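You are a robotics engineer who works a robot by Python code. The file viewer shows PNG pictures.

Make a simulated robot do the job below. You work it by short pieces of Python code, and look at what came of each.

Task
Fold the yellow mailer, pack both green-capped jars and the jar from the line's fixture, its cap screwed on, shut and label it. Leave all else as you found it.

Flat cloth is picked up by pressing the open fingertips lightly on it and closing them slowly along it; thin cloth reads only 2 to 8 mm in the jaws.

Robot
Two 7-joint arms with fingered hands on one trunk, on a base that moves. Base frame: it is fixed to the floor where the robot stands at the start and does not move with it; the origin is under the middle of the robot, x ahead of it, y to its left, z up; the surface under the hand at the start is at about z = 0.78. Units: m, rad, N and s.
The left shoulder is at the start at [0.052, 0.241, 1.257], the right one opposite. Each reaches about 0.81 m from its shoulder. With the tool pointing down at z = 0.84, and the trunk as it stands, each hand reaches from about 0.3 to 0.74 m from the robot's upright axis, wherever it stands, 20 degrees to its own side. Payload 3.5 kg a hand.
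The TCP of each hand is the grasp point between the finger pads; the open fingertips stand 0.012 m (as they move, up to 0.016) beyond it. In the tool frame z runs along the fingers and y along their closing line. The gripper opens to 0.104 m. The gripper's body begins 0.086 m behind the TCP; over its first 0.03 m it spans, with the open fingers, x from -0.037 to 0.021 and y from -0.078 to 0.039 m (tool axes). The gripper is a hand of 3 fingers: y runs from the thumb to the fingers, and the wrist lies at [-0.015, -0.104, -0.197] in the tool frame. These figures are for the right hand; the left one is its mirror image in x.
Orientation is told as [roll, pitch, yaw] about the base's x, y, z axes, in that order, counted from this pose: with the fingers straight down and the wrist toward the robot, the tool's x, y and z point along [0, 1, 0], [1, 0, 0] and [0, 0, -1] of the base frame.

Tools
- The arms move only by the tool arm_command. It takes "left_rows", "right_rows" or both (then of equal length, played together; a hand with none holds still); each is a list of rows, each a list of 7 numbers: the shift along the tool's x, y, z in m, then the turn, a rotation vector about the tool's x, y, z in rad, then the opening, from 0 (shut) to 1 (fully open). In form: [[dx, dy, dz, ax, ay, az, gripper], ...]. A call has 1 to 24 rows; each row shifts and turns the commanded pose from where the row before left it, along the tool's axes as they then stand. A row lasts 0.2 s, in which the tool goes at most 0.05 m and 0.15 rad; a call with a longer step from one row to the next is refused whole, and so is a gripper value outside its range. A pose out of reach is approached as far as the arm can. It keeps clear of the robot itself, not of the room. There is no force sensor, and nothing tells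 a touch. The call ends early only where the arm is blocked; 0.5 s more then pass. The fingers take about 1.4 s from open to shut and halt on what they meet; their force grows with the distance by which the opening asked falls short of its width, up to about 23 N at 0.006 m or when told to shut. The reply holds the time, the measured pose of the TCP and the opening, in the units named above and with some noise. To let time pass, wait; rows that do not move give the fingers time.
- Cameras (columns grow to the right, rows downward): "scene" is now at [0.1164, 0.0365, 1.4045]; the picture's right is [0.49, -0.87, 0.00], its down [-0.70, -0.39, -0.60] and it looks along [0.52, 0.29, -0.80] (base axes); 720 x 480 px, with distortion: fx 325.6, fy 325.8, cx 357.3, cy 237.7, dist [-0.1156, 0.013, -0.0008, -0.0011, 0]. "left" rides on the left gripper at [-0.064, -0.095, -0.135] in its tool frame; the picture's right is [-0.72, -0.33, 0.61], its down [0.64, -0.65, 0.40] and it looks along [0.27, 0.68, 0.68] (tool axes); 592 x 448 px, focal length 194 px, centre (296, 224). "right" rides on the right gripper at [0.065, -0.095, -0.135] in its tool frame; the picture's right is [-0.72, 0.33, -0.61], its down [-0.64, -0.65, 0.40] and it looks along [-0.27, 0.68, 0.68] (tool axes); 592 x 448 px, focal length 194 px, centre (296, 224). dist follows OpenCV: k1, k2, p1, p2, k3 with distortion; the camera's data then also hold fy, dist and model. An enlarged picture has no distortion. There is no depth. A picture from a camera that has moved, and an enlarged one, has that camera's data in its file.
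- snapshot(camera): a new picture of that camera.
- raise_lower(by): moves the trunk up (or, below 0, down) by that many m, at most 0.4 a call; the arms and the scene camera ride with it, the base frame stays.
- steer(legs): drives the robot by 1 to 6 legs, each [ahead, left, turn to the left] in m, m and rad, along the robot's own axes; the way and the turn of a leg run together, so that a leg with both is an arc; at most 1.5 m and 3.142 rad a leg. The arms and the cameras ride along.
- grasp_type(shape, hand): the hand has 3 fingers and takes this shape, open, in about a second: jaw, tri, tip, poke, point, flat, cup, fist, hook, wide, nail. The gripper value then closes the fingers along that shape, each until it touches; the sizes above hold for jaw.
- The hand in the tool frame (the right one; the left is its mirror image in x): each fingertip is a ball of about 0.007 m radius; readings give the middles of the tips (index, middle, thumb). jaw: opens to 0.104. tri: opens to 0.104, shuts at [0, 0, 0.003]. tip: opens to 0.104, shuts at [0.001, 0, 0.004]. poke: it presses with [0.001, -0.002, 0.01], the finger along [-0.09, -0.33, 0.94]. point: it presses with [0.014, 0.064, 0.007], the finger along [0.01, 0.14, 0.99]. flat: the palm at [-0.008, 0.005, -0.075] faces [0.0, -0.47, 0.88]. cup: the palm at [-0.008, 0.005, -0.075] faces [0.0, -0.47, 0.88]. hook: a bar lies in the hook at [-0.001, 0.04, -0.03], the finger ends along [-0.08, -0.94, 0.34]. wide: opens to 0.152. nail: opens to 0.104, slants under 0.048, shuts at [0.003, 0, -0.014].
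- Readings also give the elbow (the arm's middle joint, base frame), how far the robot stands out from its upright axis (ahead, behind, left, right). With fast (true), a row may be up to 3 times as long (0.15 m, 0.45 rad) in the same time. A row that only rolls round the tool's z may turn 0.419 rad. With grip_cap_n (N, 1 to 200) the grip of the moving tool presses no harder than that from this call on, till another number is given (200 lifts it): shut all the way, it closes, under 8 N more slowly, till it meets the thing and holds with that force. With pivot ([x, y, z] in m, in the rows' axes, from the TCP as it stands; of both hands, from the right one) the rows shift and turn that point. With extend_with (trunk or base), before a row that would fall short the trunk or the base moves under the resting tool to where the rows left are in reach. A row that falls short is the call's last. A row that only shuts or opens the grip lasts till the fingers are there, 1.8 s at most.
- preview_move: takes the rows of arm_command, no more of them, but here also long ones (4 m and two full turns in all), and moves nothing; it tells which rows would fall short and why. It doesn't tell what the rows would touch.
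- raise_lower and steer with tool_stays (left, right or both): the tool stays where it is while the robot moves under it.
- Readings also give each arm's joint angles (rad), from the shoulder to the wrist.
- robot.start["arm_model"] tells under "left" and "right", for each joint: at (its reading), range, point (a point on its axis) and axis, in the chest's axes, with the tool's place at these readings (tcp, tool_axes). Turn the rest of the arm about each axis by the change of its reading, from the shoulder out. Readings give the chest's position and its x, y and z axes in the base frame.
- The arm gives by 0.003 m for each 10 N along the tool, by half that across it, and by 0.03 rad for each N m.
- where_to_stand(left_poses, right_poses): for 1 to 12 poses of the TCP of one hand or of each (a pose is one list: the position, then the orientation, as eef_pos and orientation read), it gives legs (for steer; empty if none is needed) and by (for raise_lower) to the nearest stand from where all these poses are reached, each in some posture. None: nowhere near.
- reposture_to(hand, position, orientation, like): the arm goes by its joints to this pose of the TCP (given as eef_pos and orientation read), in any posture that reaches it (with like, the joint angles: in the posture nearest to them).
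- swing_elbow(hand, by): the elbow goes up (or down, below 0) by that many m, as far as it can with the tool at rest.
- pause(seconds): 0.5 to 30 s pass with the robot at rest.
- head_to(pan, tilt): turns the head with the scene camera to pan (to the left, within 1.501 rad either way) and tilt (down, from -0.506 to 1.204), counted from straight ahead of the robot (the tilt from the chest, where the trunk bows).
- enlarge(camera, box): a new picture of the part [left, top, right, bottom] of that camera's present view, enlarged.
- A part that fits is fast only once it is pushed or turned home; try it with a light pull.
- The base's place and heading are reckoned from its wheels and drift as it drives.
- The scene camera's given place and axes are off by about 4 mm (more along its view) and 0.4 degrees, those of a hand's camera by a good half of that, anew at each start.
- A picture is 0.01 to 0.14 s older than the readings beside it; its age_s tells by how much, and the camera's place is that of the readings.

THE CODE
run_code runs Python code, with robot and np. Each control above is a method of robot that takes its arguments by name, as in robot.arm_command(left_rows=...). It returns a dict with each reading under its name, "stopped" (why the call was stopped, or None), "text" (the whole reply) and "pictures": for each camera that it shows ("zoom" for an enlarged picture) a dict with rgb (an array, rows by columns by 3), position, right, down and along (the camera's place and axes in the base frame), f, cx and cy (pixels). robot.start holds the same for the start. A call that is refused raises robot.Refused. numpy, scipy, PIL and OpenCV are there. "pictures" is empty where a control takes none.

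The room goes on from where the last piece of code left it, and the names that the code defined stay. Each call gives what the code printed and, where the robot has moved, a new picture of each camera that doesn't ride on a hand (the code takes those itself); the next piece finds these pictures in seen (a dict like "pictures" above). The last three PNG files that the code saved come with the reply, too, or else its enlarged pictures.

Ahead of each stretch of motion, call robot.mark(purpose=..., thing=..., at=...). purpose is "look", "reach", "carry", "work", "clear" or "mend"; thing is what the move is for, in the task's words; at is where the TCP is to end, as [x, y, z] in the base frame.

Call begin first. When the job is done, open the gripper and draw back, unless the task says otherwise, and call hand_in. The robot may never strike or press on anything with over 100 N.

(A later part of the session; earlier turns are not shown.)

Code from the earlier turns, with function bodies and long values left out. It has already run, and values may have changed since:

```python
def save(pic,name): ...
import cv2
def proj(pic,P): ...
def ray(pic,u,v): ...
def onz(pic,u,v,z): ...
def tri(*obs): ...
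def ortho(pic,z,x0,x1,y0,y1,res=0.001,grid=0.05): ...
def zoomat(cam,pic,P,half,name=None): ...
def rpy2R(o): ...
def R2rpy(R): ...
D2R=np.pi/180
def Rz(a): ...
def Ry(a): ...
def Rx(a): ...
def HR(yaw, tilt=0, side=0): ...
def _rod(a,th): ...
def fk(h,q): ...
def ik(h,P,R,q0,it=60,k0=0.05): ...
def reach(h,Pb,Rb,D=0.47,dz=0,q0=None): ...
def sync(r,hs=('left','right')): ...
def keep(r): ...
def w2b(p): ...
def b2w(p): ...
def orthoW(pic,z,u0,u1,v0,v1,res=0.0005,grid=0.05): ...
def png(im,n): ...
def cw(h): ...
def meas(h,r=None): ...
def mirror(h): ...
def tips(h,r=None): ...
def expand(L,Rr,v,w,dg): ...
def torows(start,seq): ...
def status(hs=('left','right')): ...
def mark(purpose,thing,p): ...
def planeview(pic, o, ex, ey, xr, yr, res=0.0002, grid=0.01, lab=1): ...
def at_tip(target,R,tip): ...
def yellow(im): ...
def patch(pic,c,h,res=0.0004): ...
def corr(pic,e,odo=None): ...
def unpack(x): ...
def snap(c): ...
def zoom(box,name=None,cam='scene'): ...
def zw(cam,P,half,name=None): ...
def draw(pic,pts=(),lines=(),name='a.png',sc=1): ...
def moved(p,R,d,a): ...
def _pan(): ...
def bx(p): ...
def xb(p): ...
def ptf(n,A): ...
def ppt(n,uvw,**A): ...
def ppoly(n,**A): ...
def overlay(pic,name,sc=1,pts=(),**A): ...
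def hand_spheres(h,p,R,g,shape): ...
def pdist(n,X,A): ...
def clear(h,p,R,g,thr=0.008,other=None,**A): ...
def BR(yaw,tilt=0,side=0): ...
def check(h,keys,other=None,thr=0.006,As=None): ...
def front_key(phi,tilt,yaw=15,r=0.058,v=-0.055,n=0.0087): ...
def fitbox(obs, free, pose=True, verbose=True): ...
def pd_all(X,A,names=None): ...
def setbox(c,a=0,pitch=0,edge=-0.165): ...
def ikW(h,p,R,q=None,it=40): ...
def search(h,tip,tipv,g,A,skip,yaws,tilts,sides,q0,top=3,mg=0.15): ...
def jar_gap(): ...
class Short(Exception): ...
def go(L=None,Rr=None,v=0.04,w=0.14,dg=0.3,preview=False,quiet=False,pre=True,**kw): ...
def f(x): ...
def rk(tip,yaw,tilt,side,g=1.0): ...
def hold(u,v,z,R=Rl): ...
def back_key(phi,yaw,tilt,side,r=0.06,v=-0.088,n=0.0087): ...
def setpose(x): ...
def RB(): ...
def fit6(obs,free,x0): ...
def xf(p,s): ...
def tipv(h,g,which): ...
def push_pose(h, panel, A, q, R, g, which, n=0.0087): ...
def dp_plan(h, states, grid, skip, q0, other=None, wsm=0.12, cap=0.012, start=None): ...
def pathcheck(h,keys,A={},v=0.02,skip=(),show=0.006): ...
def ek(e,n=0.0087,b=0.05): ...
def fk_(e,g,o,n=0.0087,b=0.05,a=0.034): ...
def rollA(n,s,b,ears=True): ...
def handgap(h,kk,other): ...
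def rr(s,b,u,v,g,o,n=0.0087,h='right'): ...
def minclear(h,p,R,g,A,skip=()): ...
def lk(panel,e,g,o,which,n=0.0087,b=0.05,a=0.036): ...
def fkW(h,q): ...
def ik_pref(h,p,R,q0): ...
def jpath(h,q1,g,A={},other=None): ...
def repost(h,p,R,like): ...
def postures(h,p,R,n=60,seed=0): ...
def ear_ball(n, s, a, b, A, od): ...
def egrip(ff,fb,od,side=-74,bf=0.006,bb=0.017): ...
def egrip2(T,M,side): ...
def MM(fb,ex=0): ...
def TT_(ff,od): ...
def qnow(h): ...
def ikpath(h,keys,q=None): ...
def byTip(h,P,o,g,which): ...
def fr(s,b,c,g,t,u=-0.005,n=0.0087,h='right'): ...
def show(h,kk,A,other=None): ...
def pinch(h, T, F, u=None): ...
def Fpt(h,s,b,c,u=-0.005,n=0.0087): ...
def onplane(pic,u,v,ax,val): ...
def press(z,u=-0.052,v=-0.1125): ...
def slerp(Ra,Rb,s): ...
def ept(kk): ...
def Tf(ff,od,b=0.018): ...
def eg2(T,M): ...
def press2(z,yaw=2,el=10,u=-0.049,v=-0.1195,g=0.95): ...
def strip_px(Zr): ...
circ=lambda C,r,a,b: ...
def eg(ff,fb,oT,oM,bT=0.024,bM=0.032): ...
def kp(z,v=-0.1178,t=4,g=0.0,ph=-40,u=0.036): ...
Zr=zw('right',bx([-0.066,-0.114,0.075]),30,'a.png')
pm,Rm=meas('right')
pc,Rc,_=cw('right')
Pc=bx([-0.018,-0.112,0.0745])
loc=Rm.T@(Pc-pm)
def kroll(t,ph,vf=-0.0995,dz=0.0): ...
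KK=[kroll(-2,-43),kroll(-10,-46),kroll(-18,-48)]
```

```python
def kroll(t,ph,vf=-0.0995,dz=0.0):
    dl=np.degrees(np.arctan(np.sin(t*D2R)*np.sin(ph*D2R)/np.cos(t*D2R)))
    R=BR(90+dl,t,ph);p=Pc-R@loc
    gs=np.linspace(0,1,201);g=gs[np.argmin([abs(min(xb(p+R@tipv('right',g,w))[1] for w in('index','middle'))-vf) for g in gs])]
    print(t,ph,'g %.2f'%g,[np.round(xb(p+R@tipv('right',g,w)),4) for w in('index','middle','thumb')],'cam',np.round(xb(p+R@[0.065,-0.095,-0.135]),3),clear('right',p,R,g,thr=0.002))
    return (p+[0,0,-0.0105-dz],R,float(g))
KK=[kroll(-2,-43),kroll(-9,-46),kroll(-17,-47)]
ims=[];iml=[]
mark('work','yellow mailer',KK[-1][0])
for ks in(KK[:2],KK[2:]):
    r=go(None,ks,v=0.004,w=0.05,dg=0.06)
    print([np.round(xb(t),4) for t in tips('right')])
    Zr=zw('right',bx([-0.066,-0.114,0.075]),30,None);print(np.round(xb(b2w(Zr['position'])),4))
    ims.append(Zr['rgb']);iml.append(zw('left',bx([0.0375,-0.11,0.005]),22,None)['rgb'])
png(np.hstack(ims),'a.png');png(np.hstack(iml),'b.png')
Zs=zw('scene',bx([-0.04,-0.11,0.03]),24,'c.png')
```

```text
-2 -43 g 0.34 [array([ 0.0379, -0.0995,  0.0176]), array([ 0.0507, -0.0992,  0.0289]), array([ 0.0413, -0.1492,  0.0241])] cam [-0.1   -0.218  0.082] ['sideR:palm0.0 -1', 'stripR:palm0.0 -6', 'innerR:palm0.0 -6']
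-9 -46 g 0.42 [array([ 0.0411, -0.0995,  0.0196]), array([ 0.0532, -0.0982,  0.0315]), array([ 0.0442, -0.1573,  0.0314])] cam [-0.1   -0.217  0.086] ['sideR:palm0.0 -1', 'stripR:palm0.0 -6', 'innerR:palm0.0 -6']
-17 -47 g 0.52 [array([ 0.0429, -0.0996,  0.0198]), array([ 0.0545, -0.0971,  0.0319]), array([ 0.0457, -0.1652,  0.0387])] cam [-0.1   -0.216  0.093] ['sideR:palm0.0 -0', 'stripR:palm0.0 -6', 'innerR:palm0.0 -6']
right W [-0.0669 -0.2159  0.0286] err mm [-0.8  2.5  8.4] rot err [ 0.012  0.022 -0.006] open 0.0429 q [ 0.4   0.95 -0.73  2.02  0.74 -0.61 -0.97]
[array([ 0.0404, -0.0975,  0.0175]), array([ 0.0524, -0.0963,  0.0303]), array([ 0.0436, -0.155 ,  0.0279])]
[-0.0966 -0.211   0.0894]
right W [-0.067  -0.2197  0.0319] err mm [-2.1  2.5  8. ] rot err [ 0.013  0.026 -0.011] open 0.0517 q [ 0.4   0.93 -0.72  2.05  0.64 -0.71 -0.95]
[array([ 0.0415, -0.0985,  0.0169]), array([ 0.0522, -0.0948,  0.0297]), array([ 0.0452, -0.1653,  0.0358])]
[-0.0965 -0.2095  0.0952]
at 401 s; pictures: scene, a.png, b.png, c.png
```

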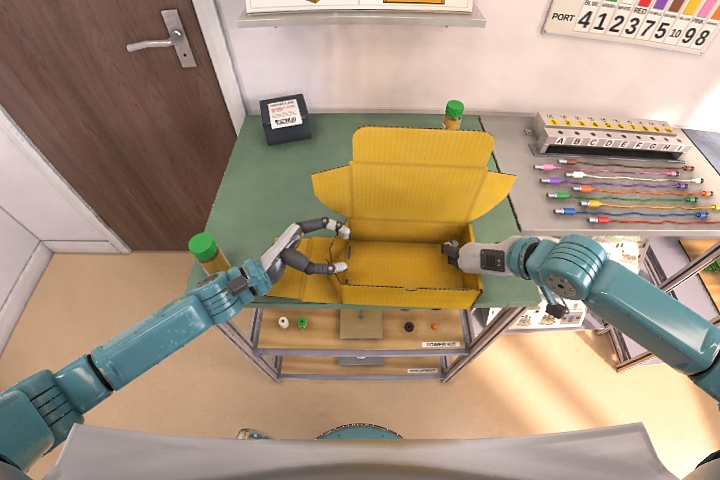

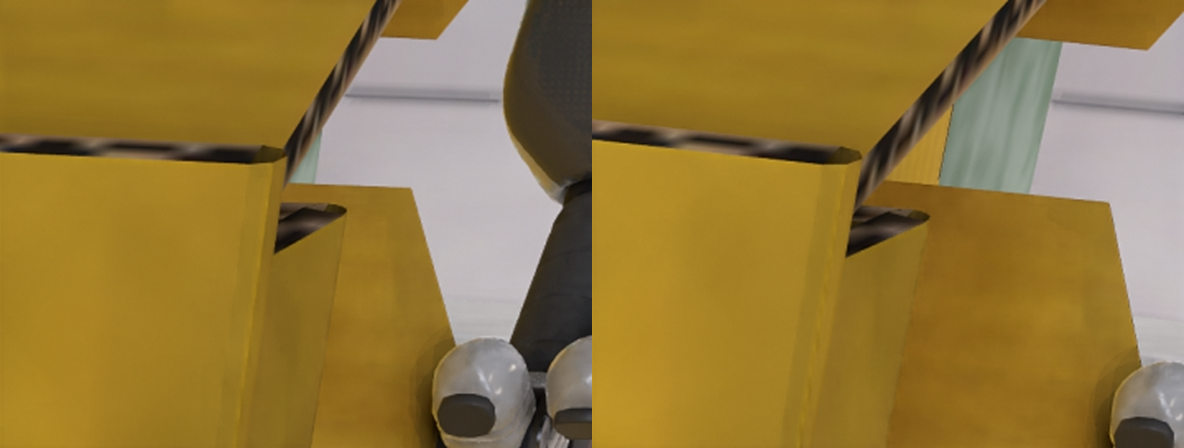

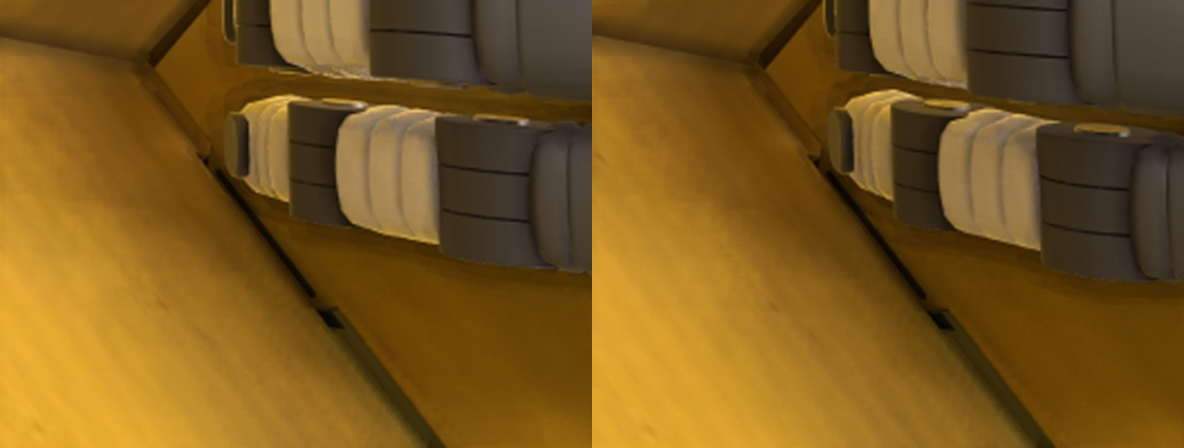

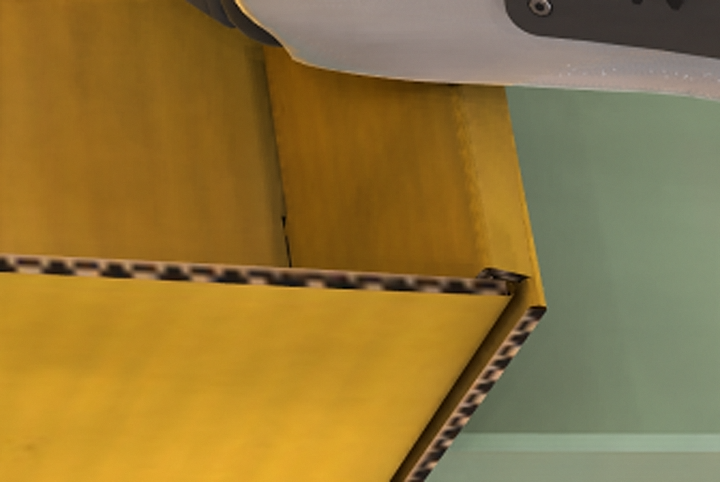

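```python
pic=snap('left');u_,v_=proj(pic,w2b(bx([0.025,-0.11,0.003])))[0];boxL=[u_-12,v_-9,u_+12,v_+9]
Za=zoom(boxL,None,'left')
pc,Rc,gc=cw('right')
mark('work','yellow mailer',pc+[0,0,0.011])
r=go(None,[(pc+[0,0.002,0.011],Rc,gc)],v=0.002)
print([np.round(xb(t),4) for t in tips('right')])
Zb=zoom(boxL,None,'left')
gam=lambda im:np.clip((im/255.)**0.6*255,0,255).astype(np.uint8)
png(np.hstack([gam(Za['rgb']),gam(Zb['rgb'])]),'b.png')
Zr=zw('right',bx([-0.066,-0.114,0.075]),30,'a.png');print(np.round(xb(b2w(Zr['position'])),4))
Zs=zw('scene',bx([-0.04,-0.11,0.03]),24,'c.png')
```

```text
right W [-0.0651 -0.2213  0.0371] err mm [-0.2 -1.2  2.2] rot err [0.001 0.003 0.002] open 0.0539 q [ 0.39  0.94 -0.72  2.07  0.62 -0.71 -0.95]
[array([ 0.0428, -0.0981,  0.022 ]), array([ 0.0539, -0.0963,  0.0348]), array([ 0.0476, -0.1668,  0.0414])]
[-0.0969 -0.2118  0.0968]
at 403 s; pictures: scene, b.png, a.png, c.png
```

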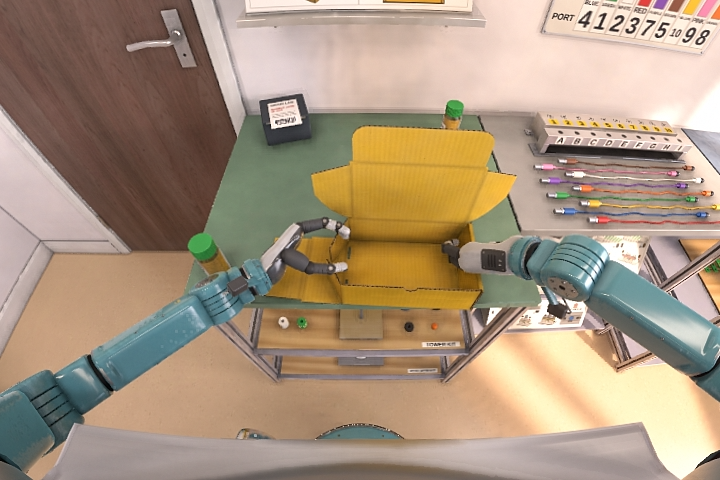

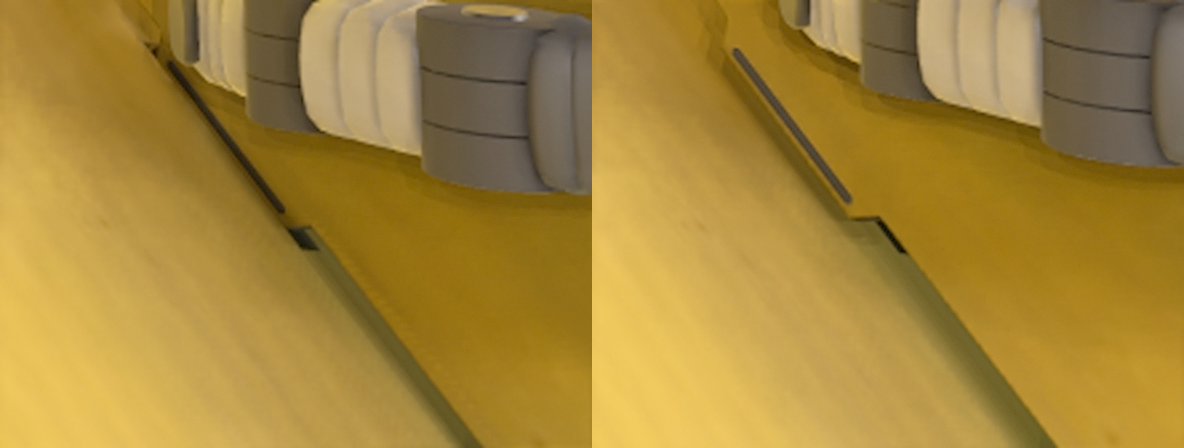

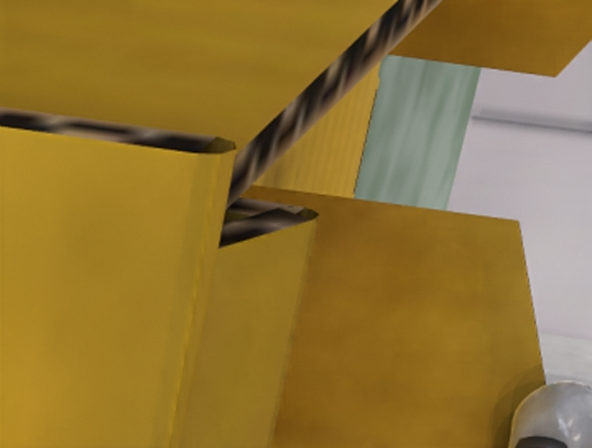

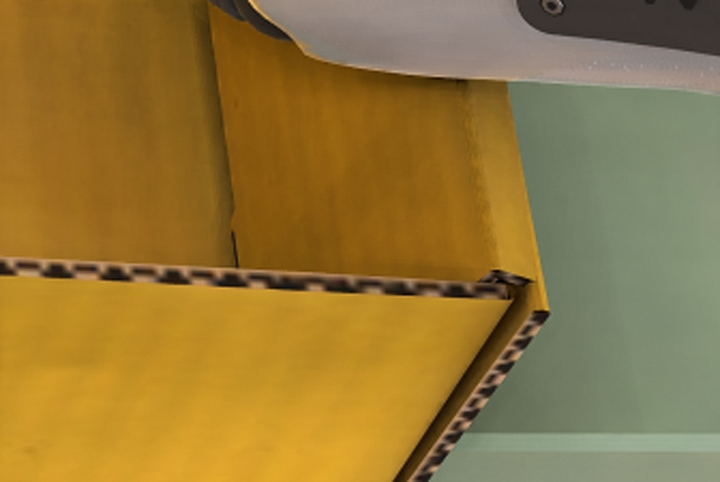

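```python
def kq(t,ph,dz,g=None,vf=-0.0995,dv=0.0):
    dl=np.degrees(np.arctan(np.sin(t*D2R)*np.sin(ph*D2R)/np.cos(t*D2R)))
    R=BR(90+dl,t,ph);p=Pc-R@loc+RB()@[0,dv,0]
    if g is None:
        gs=np.linspace(0,1,201);g=gs[np.argmin([abs(min(xb(p+R@tipv('right',g,w))[1] for w in('index','middle'))-vf) for g in gs])]
    return (p+[0,0,dz],R,float(g))
KK=[kq(-8,-46,0.005,vf=-0.102),kq(1,-45,0.005,vf=-0.106,dv=0.001),kq(1,-45,0.004,0.0,dv=0.002),kq(1,-45,0.003,0.0,dv=0.002)]
for kk in KK: print(np.round(xb(kk[0]),4),kk[2])
mark('work','yellow mailer',kq(1,-45,-0.016,0.0)[0])
r=go(None,KK,v=0.004,w=0.06,dg=0.07)
print([np.round(xb(t),4) for t in tips('right')])
ims=[];iml=[]
for dz in(-0.010,-0.015):
    r=go(None,[kq(1,-45,dz,0.0,dv=0.002)],v=0.003)
    print([np.round(xb(t),4) for t in tips('right')])
    Zr=zw('right',bx([-0.066,-0.114,0.075]),30,None);print(np.round(xb(b2w(Zr['position'])),4))
    ims.append(Zr['rgb']);iml.append(gam(zoom(boxL,None,'left')['rgb']))
png(np.hstack(ims),'a.png');png(np.hstack(iml),'b.png')
```

```text
[ 0.0427 -0.1271  0.0343] 0.365
[ 0.0416 -0.1211  0.0315] 0.155
[ 0.0416 -0.1201  0.0305] 0.0
[ 0.0416 -0.1201  0.0295] 0.0
right W [-0.0682 -0.2098  0.0331] err mm [-1.5  1.   2.4] rot err [0.002 0.001 0.001] open 0.0137 q [ 0.39  0.99 -0.74  2.    0.87 -0.47 -1.01]
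[array([ 0.0378, -0.1082,  0.025 ]), array([ 0.0506, -0.1061,  0.0381]), array([ 0.0395, -0.1258,  0.0303])]
right W [-0.0665 -0.2099  0.029 ] err mm [ 0.2  0.9 11.3] rot err [ 0.008  0.001 -0.001] open 0.0123 q [ 0.39  0.98 -0.75  1.98  0.87 -0.46 -1.02]
[array([ 0.0404, -0.1072,  0.0226]), array([ 0.0523, -0.1062,  0.0341]), array([ 0.0433, -0.1269,  0.0267])]
[-0.0965 -0.2129  0.077 ]
right W [-0.0671 -0.21    0.0261] err mm [-0.4  0.8 13.4] rot err [ 0.012  0.012 -0.006] open 0.0123 q [ 0.4   0.98 -0.76  1.97  0.88 -0.46 -1.01]
[array([ 0.0398, -0.1082,  0.0194]), array([ 0.0513, -0.107 ,  0.0311]), array([ 0.0427, -0.1277,  0.0253])]
[-0.0959 -0.2117  0.0767]
at 409 s; pictures: scene, a.png, b.png
```

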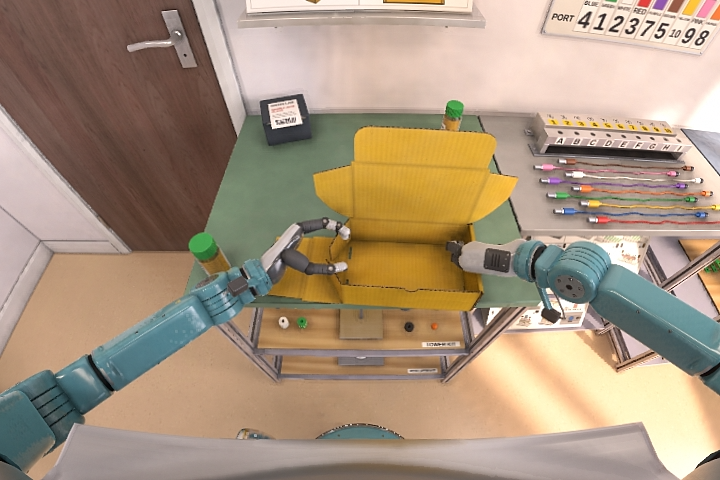

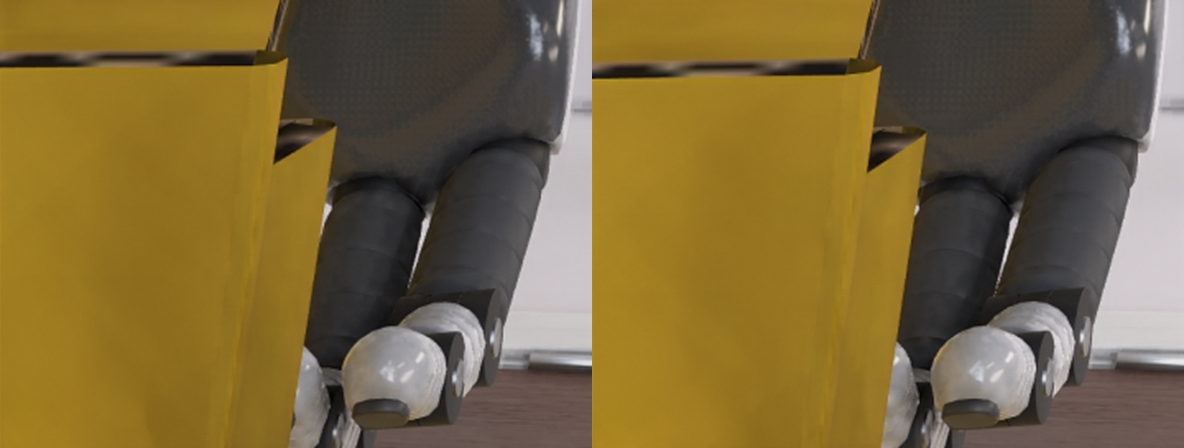

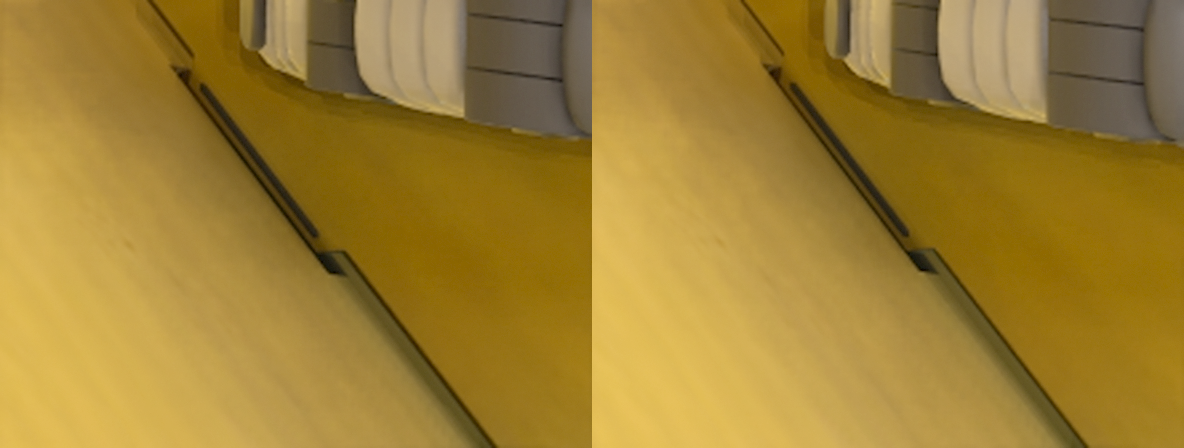

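```python
ims=[];iml=[]
for dz,g in((-0.015,0.16),(-0.019,0.16)):
    r=go(None,[kq(1,-45,dz,g,dv=0.002)],v=0.002,dg=0.2)
    print([np.round(xb(t),4) for t in tips('right')])
    Zr=zw('right',bx([-0.066,-0.114,0.075]),30,None);print(np.round(xb(b2w(Zr['position'])),4))
    ims.append(Zr['rgb']);iml.append(gam(zoom(boxL,None,'left')['rgb']))
png(np.hstack(ims),'a.png');png(np.hstack(iml),'b.png')
Zq=zw('right',bx([-0.02,-0.114,0.075]),50,'c.png')
```

```text
right W [-0.068  -0.2093  0.0243] err mm [-1.3  1.4 11.6] rot err [ 0.013  0.03  -0.007] open 0.014 q [ 0.41  0.98 -0.76  1.97  0.9  -0.48 -1.01]
[array([ 0.0392, -0.1044,  0.0174]), array([ 0.051 , -0.1053,  0.0283]), array([ 0.0428, -0.1297,  0.0226])]
[-0.0969 -0.2113  0.0786]
right W [-0.0675 -0.2082  0.0241] err mm [-0.8  2.6 15.4] rot err [ 0.015  0.035 -0.006] open 0.0151 q [ 0.42  0.98 -0.77  1.96  0.91 -0.48 -1.02]
[array([ 0.0395, -0.1052,  0.0171]), array([ 0.0509, -0.1056,  0.029 ]), array([ 0.0433, -0.1285,  0.0224])]
[-0.0973 -0.2109  0.0765]
at 411 s; pictures: scene, a.png, b.png, c.png
```

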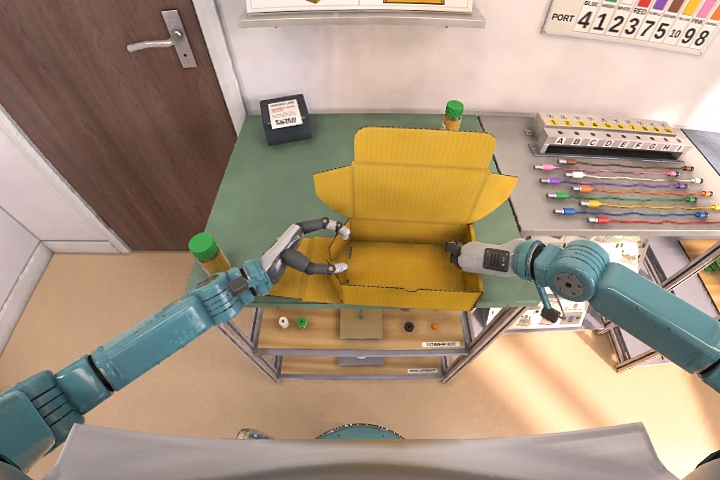

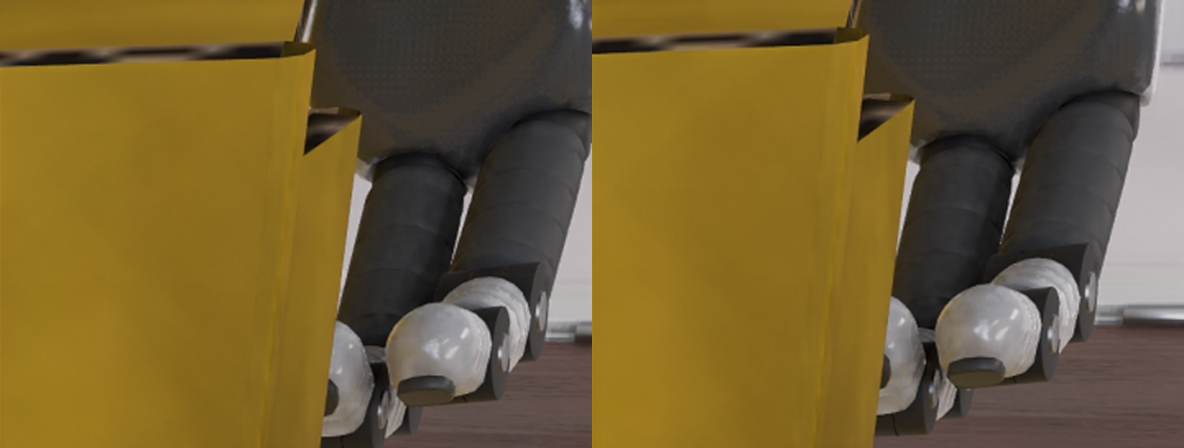

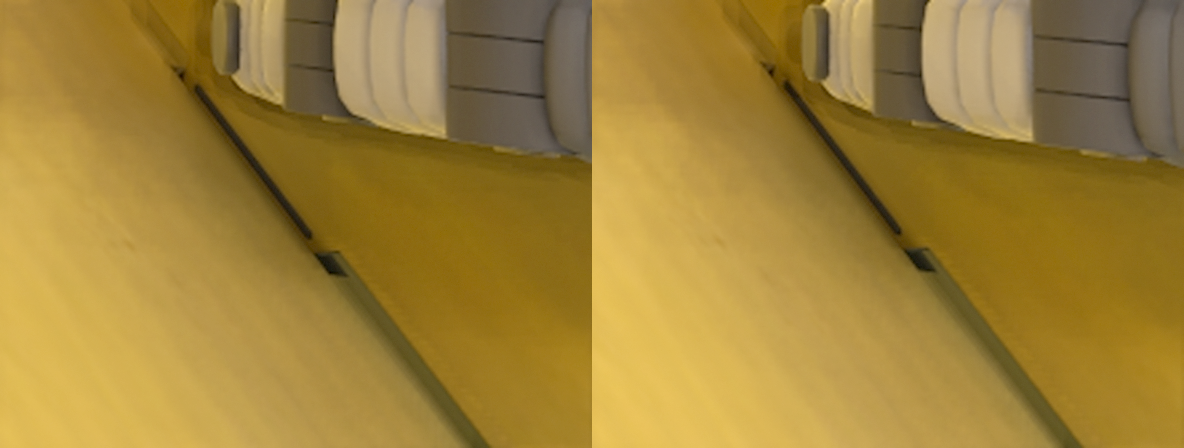

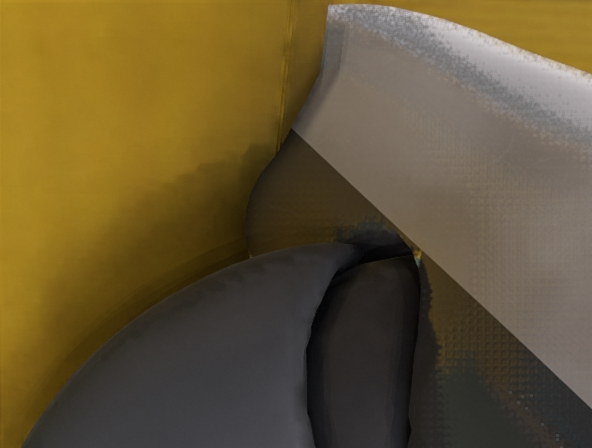

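```python
Zt=zw('right',bx([-0.058,-0.119,0.0]),22,None);png(gam(Zt['rgb']),'a.png')
Zs=zw('scene',bx([-0.026,-0.111,0.003]),9,None);png(gam(Zs['rgb']),'b.png')
Zl=zw('left',bx([0.0,-0.111,0.003]),40,None);png(gam(Zl['rgb']),'c.png')
```

```text
at 411 s; pictures: a.png, b.png, c.png
```

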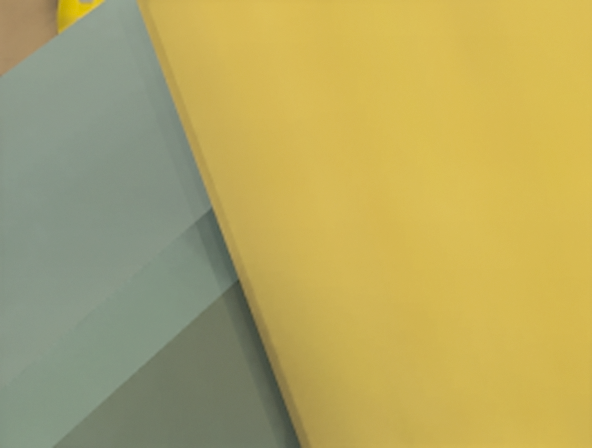

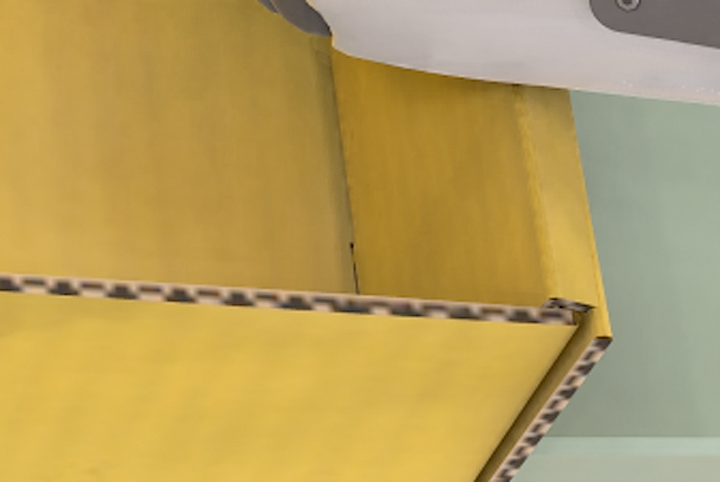

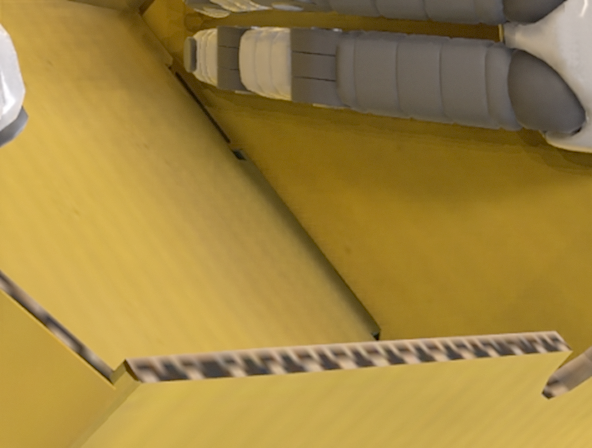

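```python
Z1=zw('scene',bx([0.0375,0.111,0.0]),22,None);png(gam(Z1['rgb']),'a.png')
Z2=zw('left',bx([-0.0375,0.26,0.0]),50,None);png(gam(Z2['rgb']),'b.png')
pl=snap('left');png(cv2.resize(pl['rgb'],None,fx=1.8,fy=1.8,interpolation=cv2.INTER_CUBIC),'c.png')
```

```text
at 411 s; pictures: a.png, b.png, c.png
```

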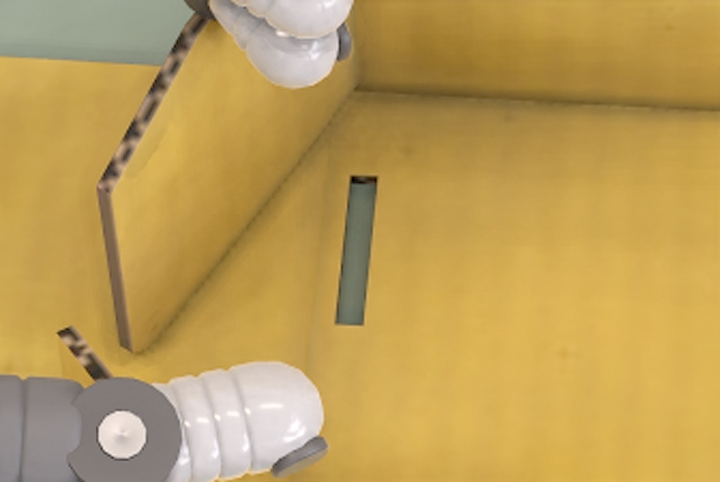

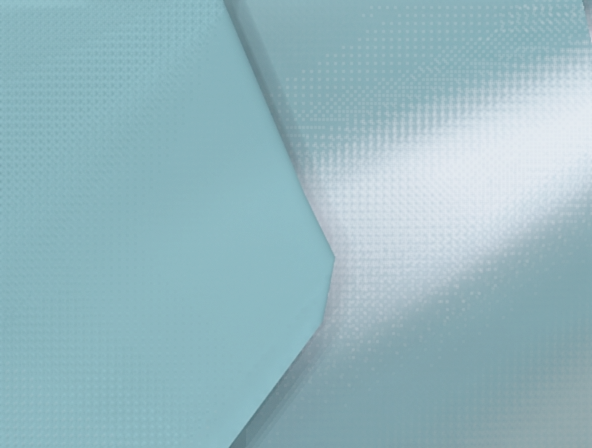

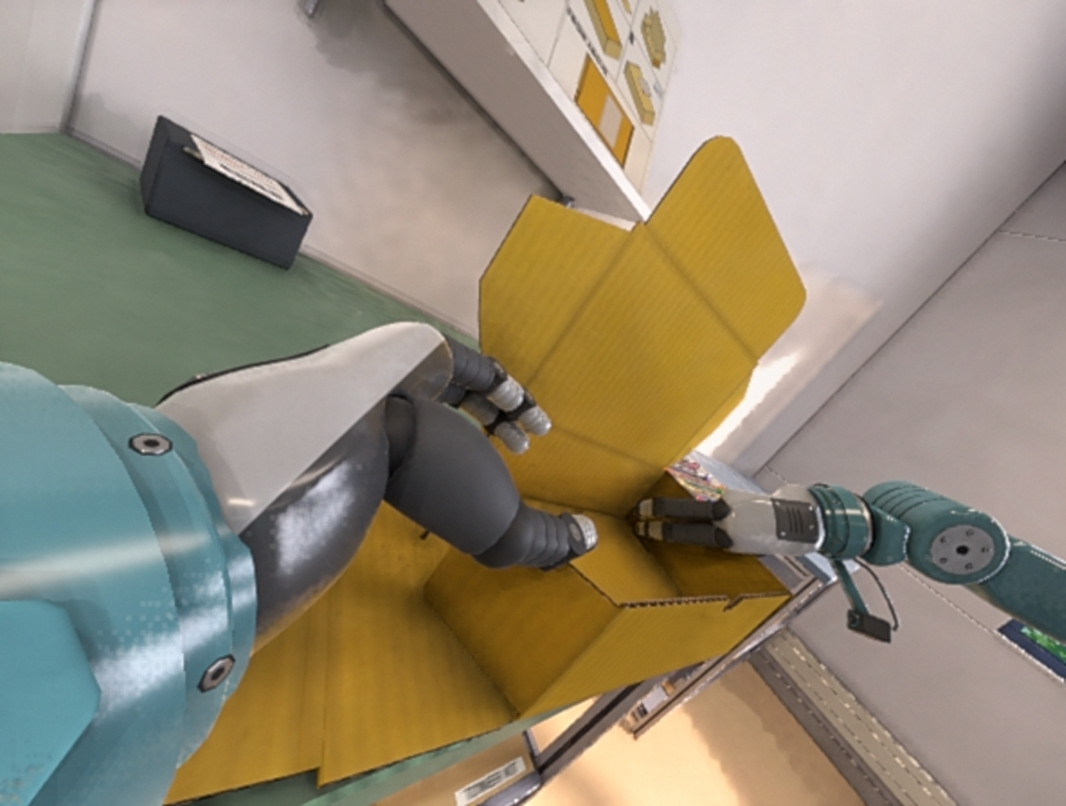

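```python
print(Z1['f'],Zs['f'],Zr['f'],Za['f'])
pic=snap('scene');u_,v_=proj(pic,w2b(bx([-0.068,-0.113,0.073])))[0];boxF=[u_-36,v_-24,u_+36,v_+24]
u_,v_=proj(pic,w2b(bx([0.068,-0.113,0.073])))[0];boxB=[u_-36,v_-30,u_+36,v_+18]
a0=zoom(boxF,None,'scene')['rgb'];b0=zoom(boxB,None,'scene')['rgb']
mark('mend','yellow mailer',cw('left')[0])
r=go(None,[kq(1,-45,0.001,0.10,dv=0.002)],v=0.005,dg=0.2)
T,M=ept(cw('left'));E4=egrip2(T+[-0.004,0,0.001],M+[0.004,0,0.0015],-82)
r=go([E4],None,v=0.003,dg=0.04)
print([np.round(xb(t),4) for t in tips('left')])
a1=zoom(boxF,None,'scene')['rgb'];b1=zoom(boxB,None,'scene')['rgb']
png(np.hstack([a0,a1]),'a.png');png(np.hstack([b0,b1]),'b.png')
```

```text
3898.8 3898.8 1913.3 3102.6
right W [-0.067  -0.2118  0.0297] err mm [-0.3 -1.1  1. ] rot err [ 0.002  0.008 -0.004] open 0.0116 q [ 0.39  0.99 -0.75  1.99  0.86 -0.47 -1.  ]
left W [-0.0961  0.0295  0.0801] err mm [-0.3  0.7  6.5] rot err [-0.004  0.008 -0.004] open 0.0609 q [ 0.4   0.63 -0.88  1.66 -0.26  0.27  2.22]
[array([0.0306, 0.1128, 0.089 ]), array([0.0352, 0.1166, 0.0729]), array([-0.0406,  0.1135,  0.0731])]
at 413 s; pictures: scene, a.png, b.png
```

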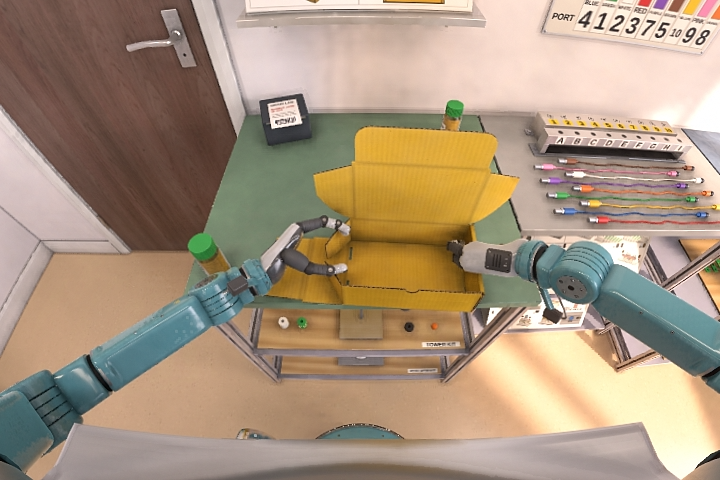

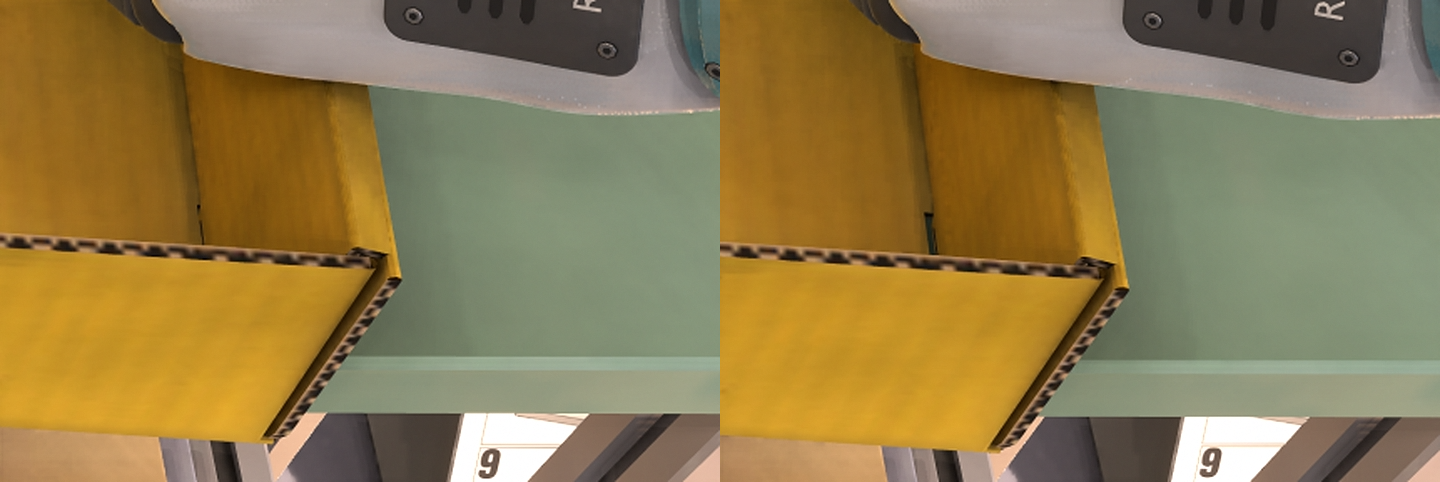

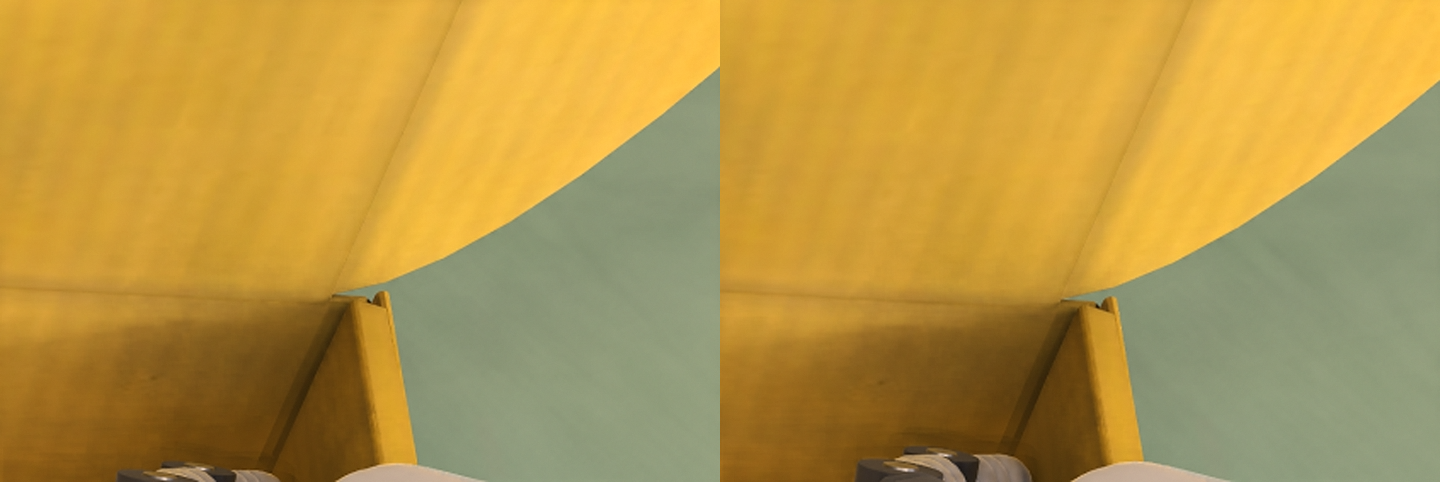

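```python
mark('mend','yellow mailer',kq(1,-45,-0.012,0.36,dv=0.002)[0])
r=go(None,[kq(1,-45,0.005,0.14,dv=0.002),kq(1,-45,0.006,0.36,dv=0.002)],v=0.004,dg=0.08)
print([np.round(xb(t),4) for t in tips('right')])
Zr0=zw('right',bx([-0.066,-0.114,0.075]),30,None);print(np.round(xb(b2w(Zr0['position'])),4));a0=zoom(boxF,None,'scene')['rgb']
r=go(None,[kq(1,-45,-0.013,0.36,dv=0.002)],v=0.003)
print([np.round(xb(t),4) for t in tips('right')])
Zr1=zw('right',bx([-0.066,-0.114,0.075]),30,None);print(np.round(xb(b2w(Zr1['position'])),4));a1=zoom(boxF,None,'scene')['rgb']
png(np.hstack([Zr0['rgb'],Zr1['rgb']]),'a.png');png(np.hstack([a0,a1]),'b.png')
Zl=zw('left',bx([0.03,-0.10,0.003]),30,None);png(gam(Zl['rgb']),'c.png')
```

```text
right W [-0.0668 -0.2109  0.033 ] err mm [-0.1 -0.2 -0.7] rot err [ 0.004 -0.001 -0.   ] open 0.0383 q [ 0.39  1.   -0.74  2.    0.87 -0.47 -1.  ]
[array([ 0.0396, -0.0919,  0.0245]), array([ 0.0521, -0.0948,  0.0376]), array([ 0.0436, -0.147 ,  0.0287])]
[-0.0969 -0.214   0.0833]
right W [-0.0658 -0.2089  0.0237] err mm [0.9 1.8 9. ] rot err [ 0.008  0.022 -0.002] open 0.0371 q [ 0.41  0.98 -0.77  1.96  0.89 -0.47 -1.02]
[array([ 0.0406, -0.0927,  0.0162]), array([ 0.0532, -0.0927,  0.0281]), array([ 0.0444, -0.1448,  0.0193])]
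[-0.0954 -0.2108  0.075 ]
at 417 s; pictures: scene, a.png, b.png, c.png
```

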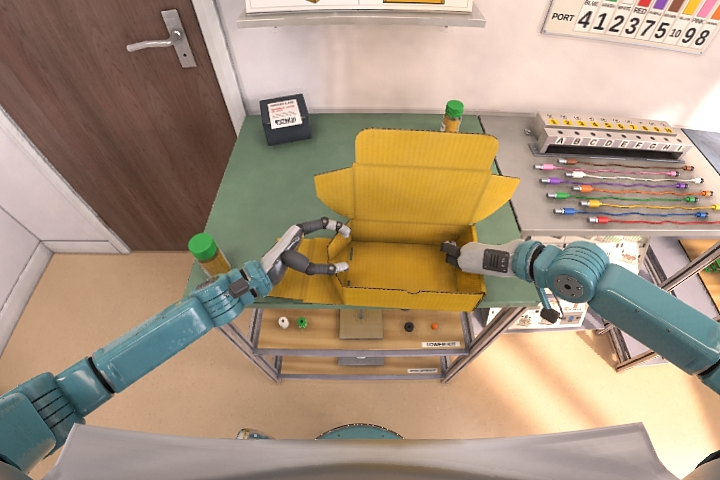

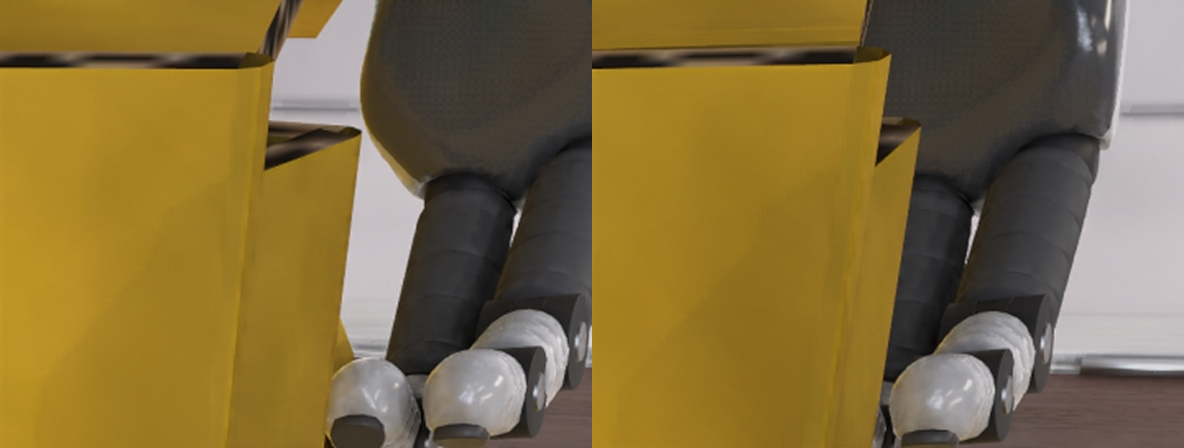

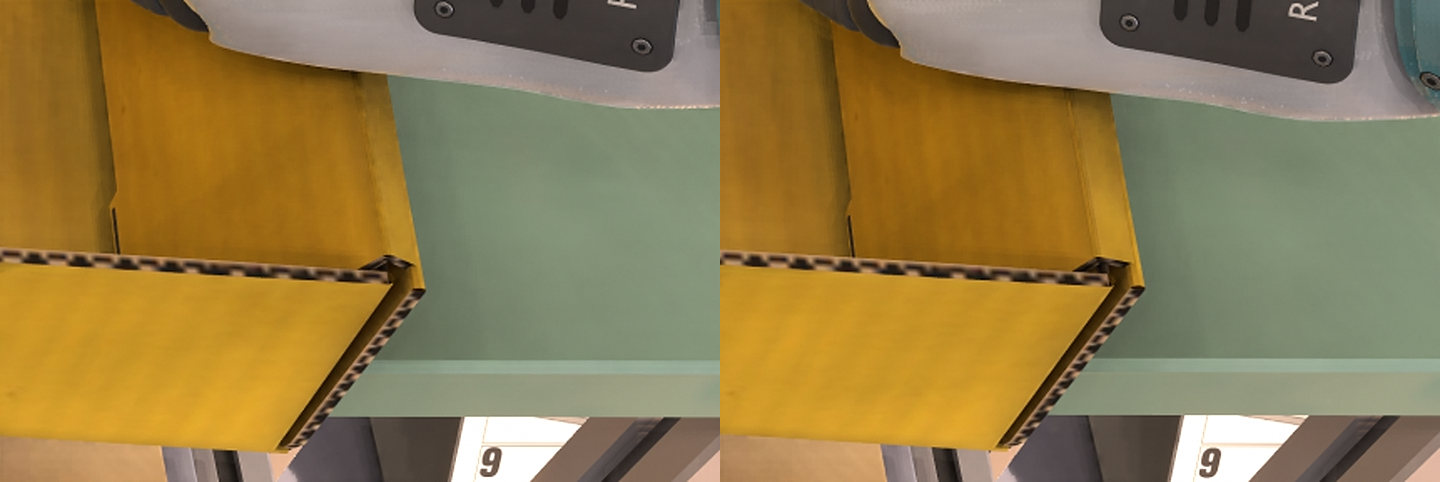

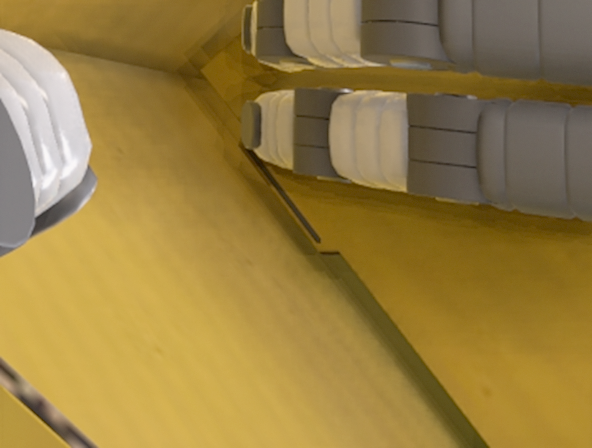

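```python
mark('work','yellow mailer',kq(1,-45,-0.013,0.05,dv=0.002)[0])
r=go(None,[kq(1,-45,-0.013,0.08,dv=0.002),kq(1,-45,-0.013,0.06,dv=0.002)],dg=0.04,grip_cap_n=200)
print([np.round(xb(t),4) for t in tips('right')])
Zr1=zw('right',bx([-0.066,-0.114,0.075]),30,'a.png');print(np.round(xb(b2w(Zr1['position'])),4));zoom(boxF,'b.png','scene')
png(gam(zoom(boxL,None,'left')['rgb']),'c.png')
```

```text
right W [-0.0667 -0.2091  0.0241] err mm [-0.   1.6  9.4] rot err [ 0.004  0.022 -0.011] open 0.0178 q [ 0.4   0.97 -0.76  1.97  0.87 -0.48 -1.  ]
[array([ 0.0391, -0.1045,  0.0165]), array([ 0.0507, -0.1049,  0.0283]), array([ 0.0416, -0.1292,  0.0208])]
[-0.0968 -0.2104  0.0763]
at 419 s; pictures: scene, a.png, b.png, c.png
```

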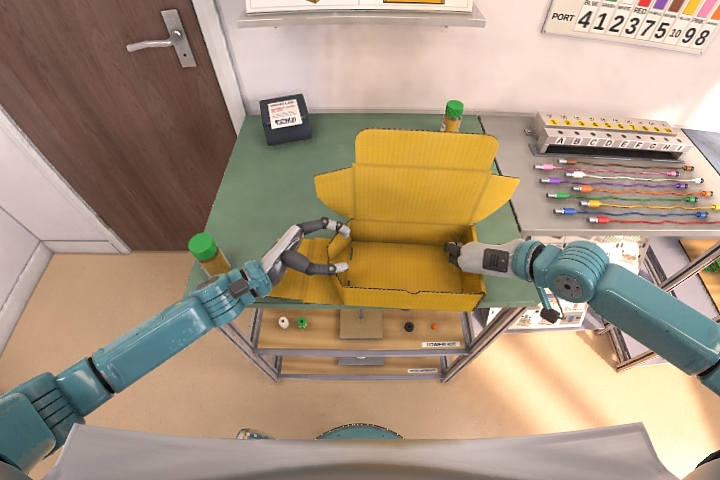

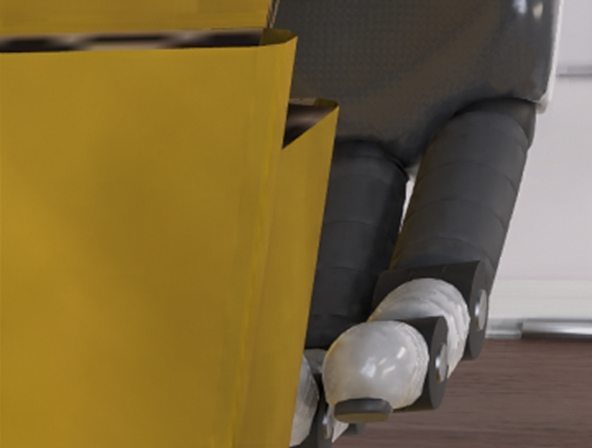

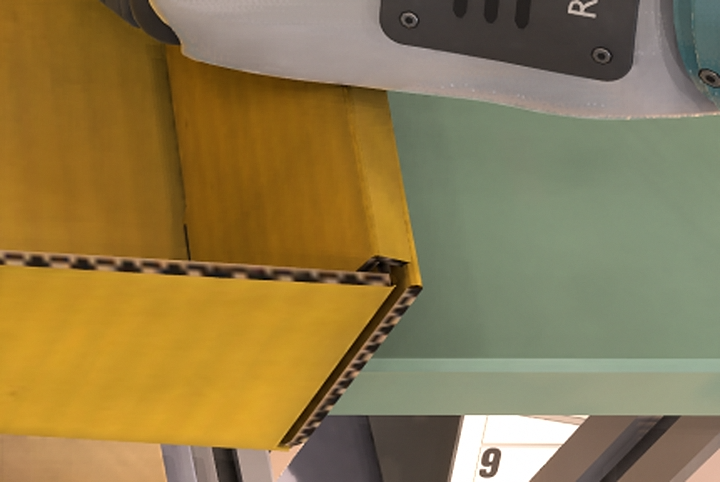

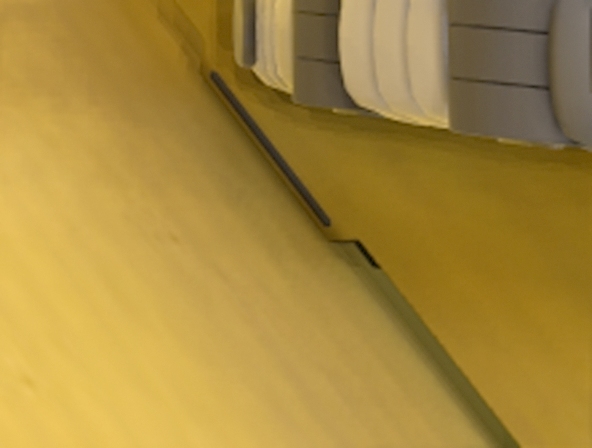

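```python
r=go(None,[kq(1,-45,-0.004,0.04,dv=0.002),kq(1,-45,-0.004,0.04,dv=0.002)],v=0.003,dg=0.04)
print([np.round(xb(t),4) for t in tips('right')])
i0=gam(zoom(boxL,None,'left')['rgb']);r0=zw('right',bx([-0.066,-0.114,0.075]),30,None)['rgb']
r=go(None,[kq(1,-45,-0.014,0.08,dv=0.002)],v=0.003,dg=0.04)
print([np.round(xb(t),4) for t in tips('right')])
i1=gam(zoom(boxL,None,'left')['rgb']);Zr1=zw('right',bx([-0.066,-0.114,0.075]),30,None);print(np.round(xb(b2w(Zr1['position'])),4));zoom(boxF,'b.png','scene')
png(np.hstack([r0,Zr1['rgb']]),'a.png');png(np.hstack([i0,i1]),'c.png')
```

```text
right W [-0.066  -0.2112  0.0236] err mm [ 0.7 -0.5 -0.1] rot err [-0.006  0.022 -0.013] open 0.0108 q [ 0.39  0.97 -0.75  1.98  0.84 -0.49 -0.98]
[array([ 0.0407, -0.1103,  0.0157]), array([ 0.0517, -0.1093,  0.0286]), array([ 0.0424, -0.1276,  0.0197])]
right W [-0.067  -0.2108  0.0241] err mm [-0.3 -0.1 10.4] rot err [-0.002  0.024 -0.017] open 0.0132 q [ 0.4   0.97 -0.75  1.97  0.85 -0.49 -0.99]
[array([ 0.0383, -0.1103,  0.0168]), array([ 0.0507, -0.109 ,  0.0291]), array([ 0.0413, -0.1295,  0.0201])]
[-0.0959 -0.2107  0.0758]
at 422 s; pictures: scene, b.png, a.png, c.png
```

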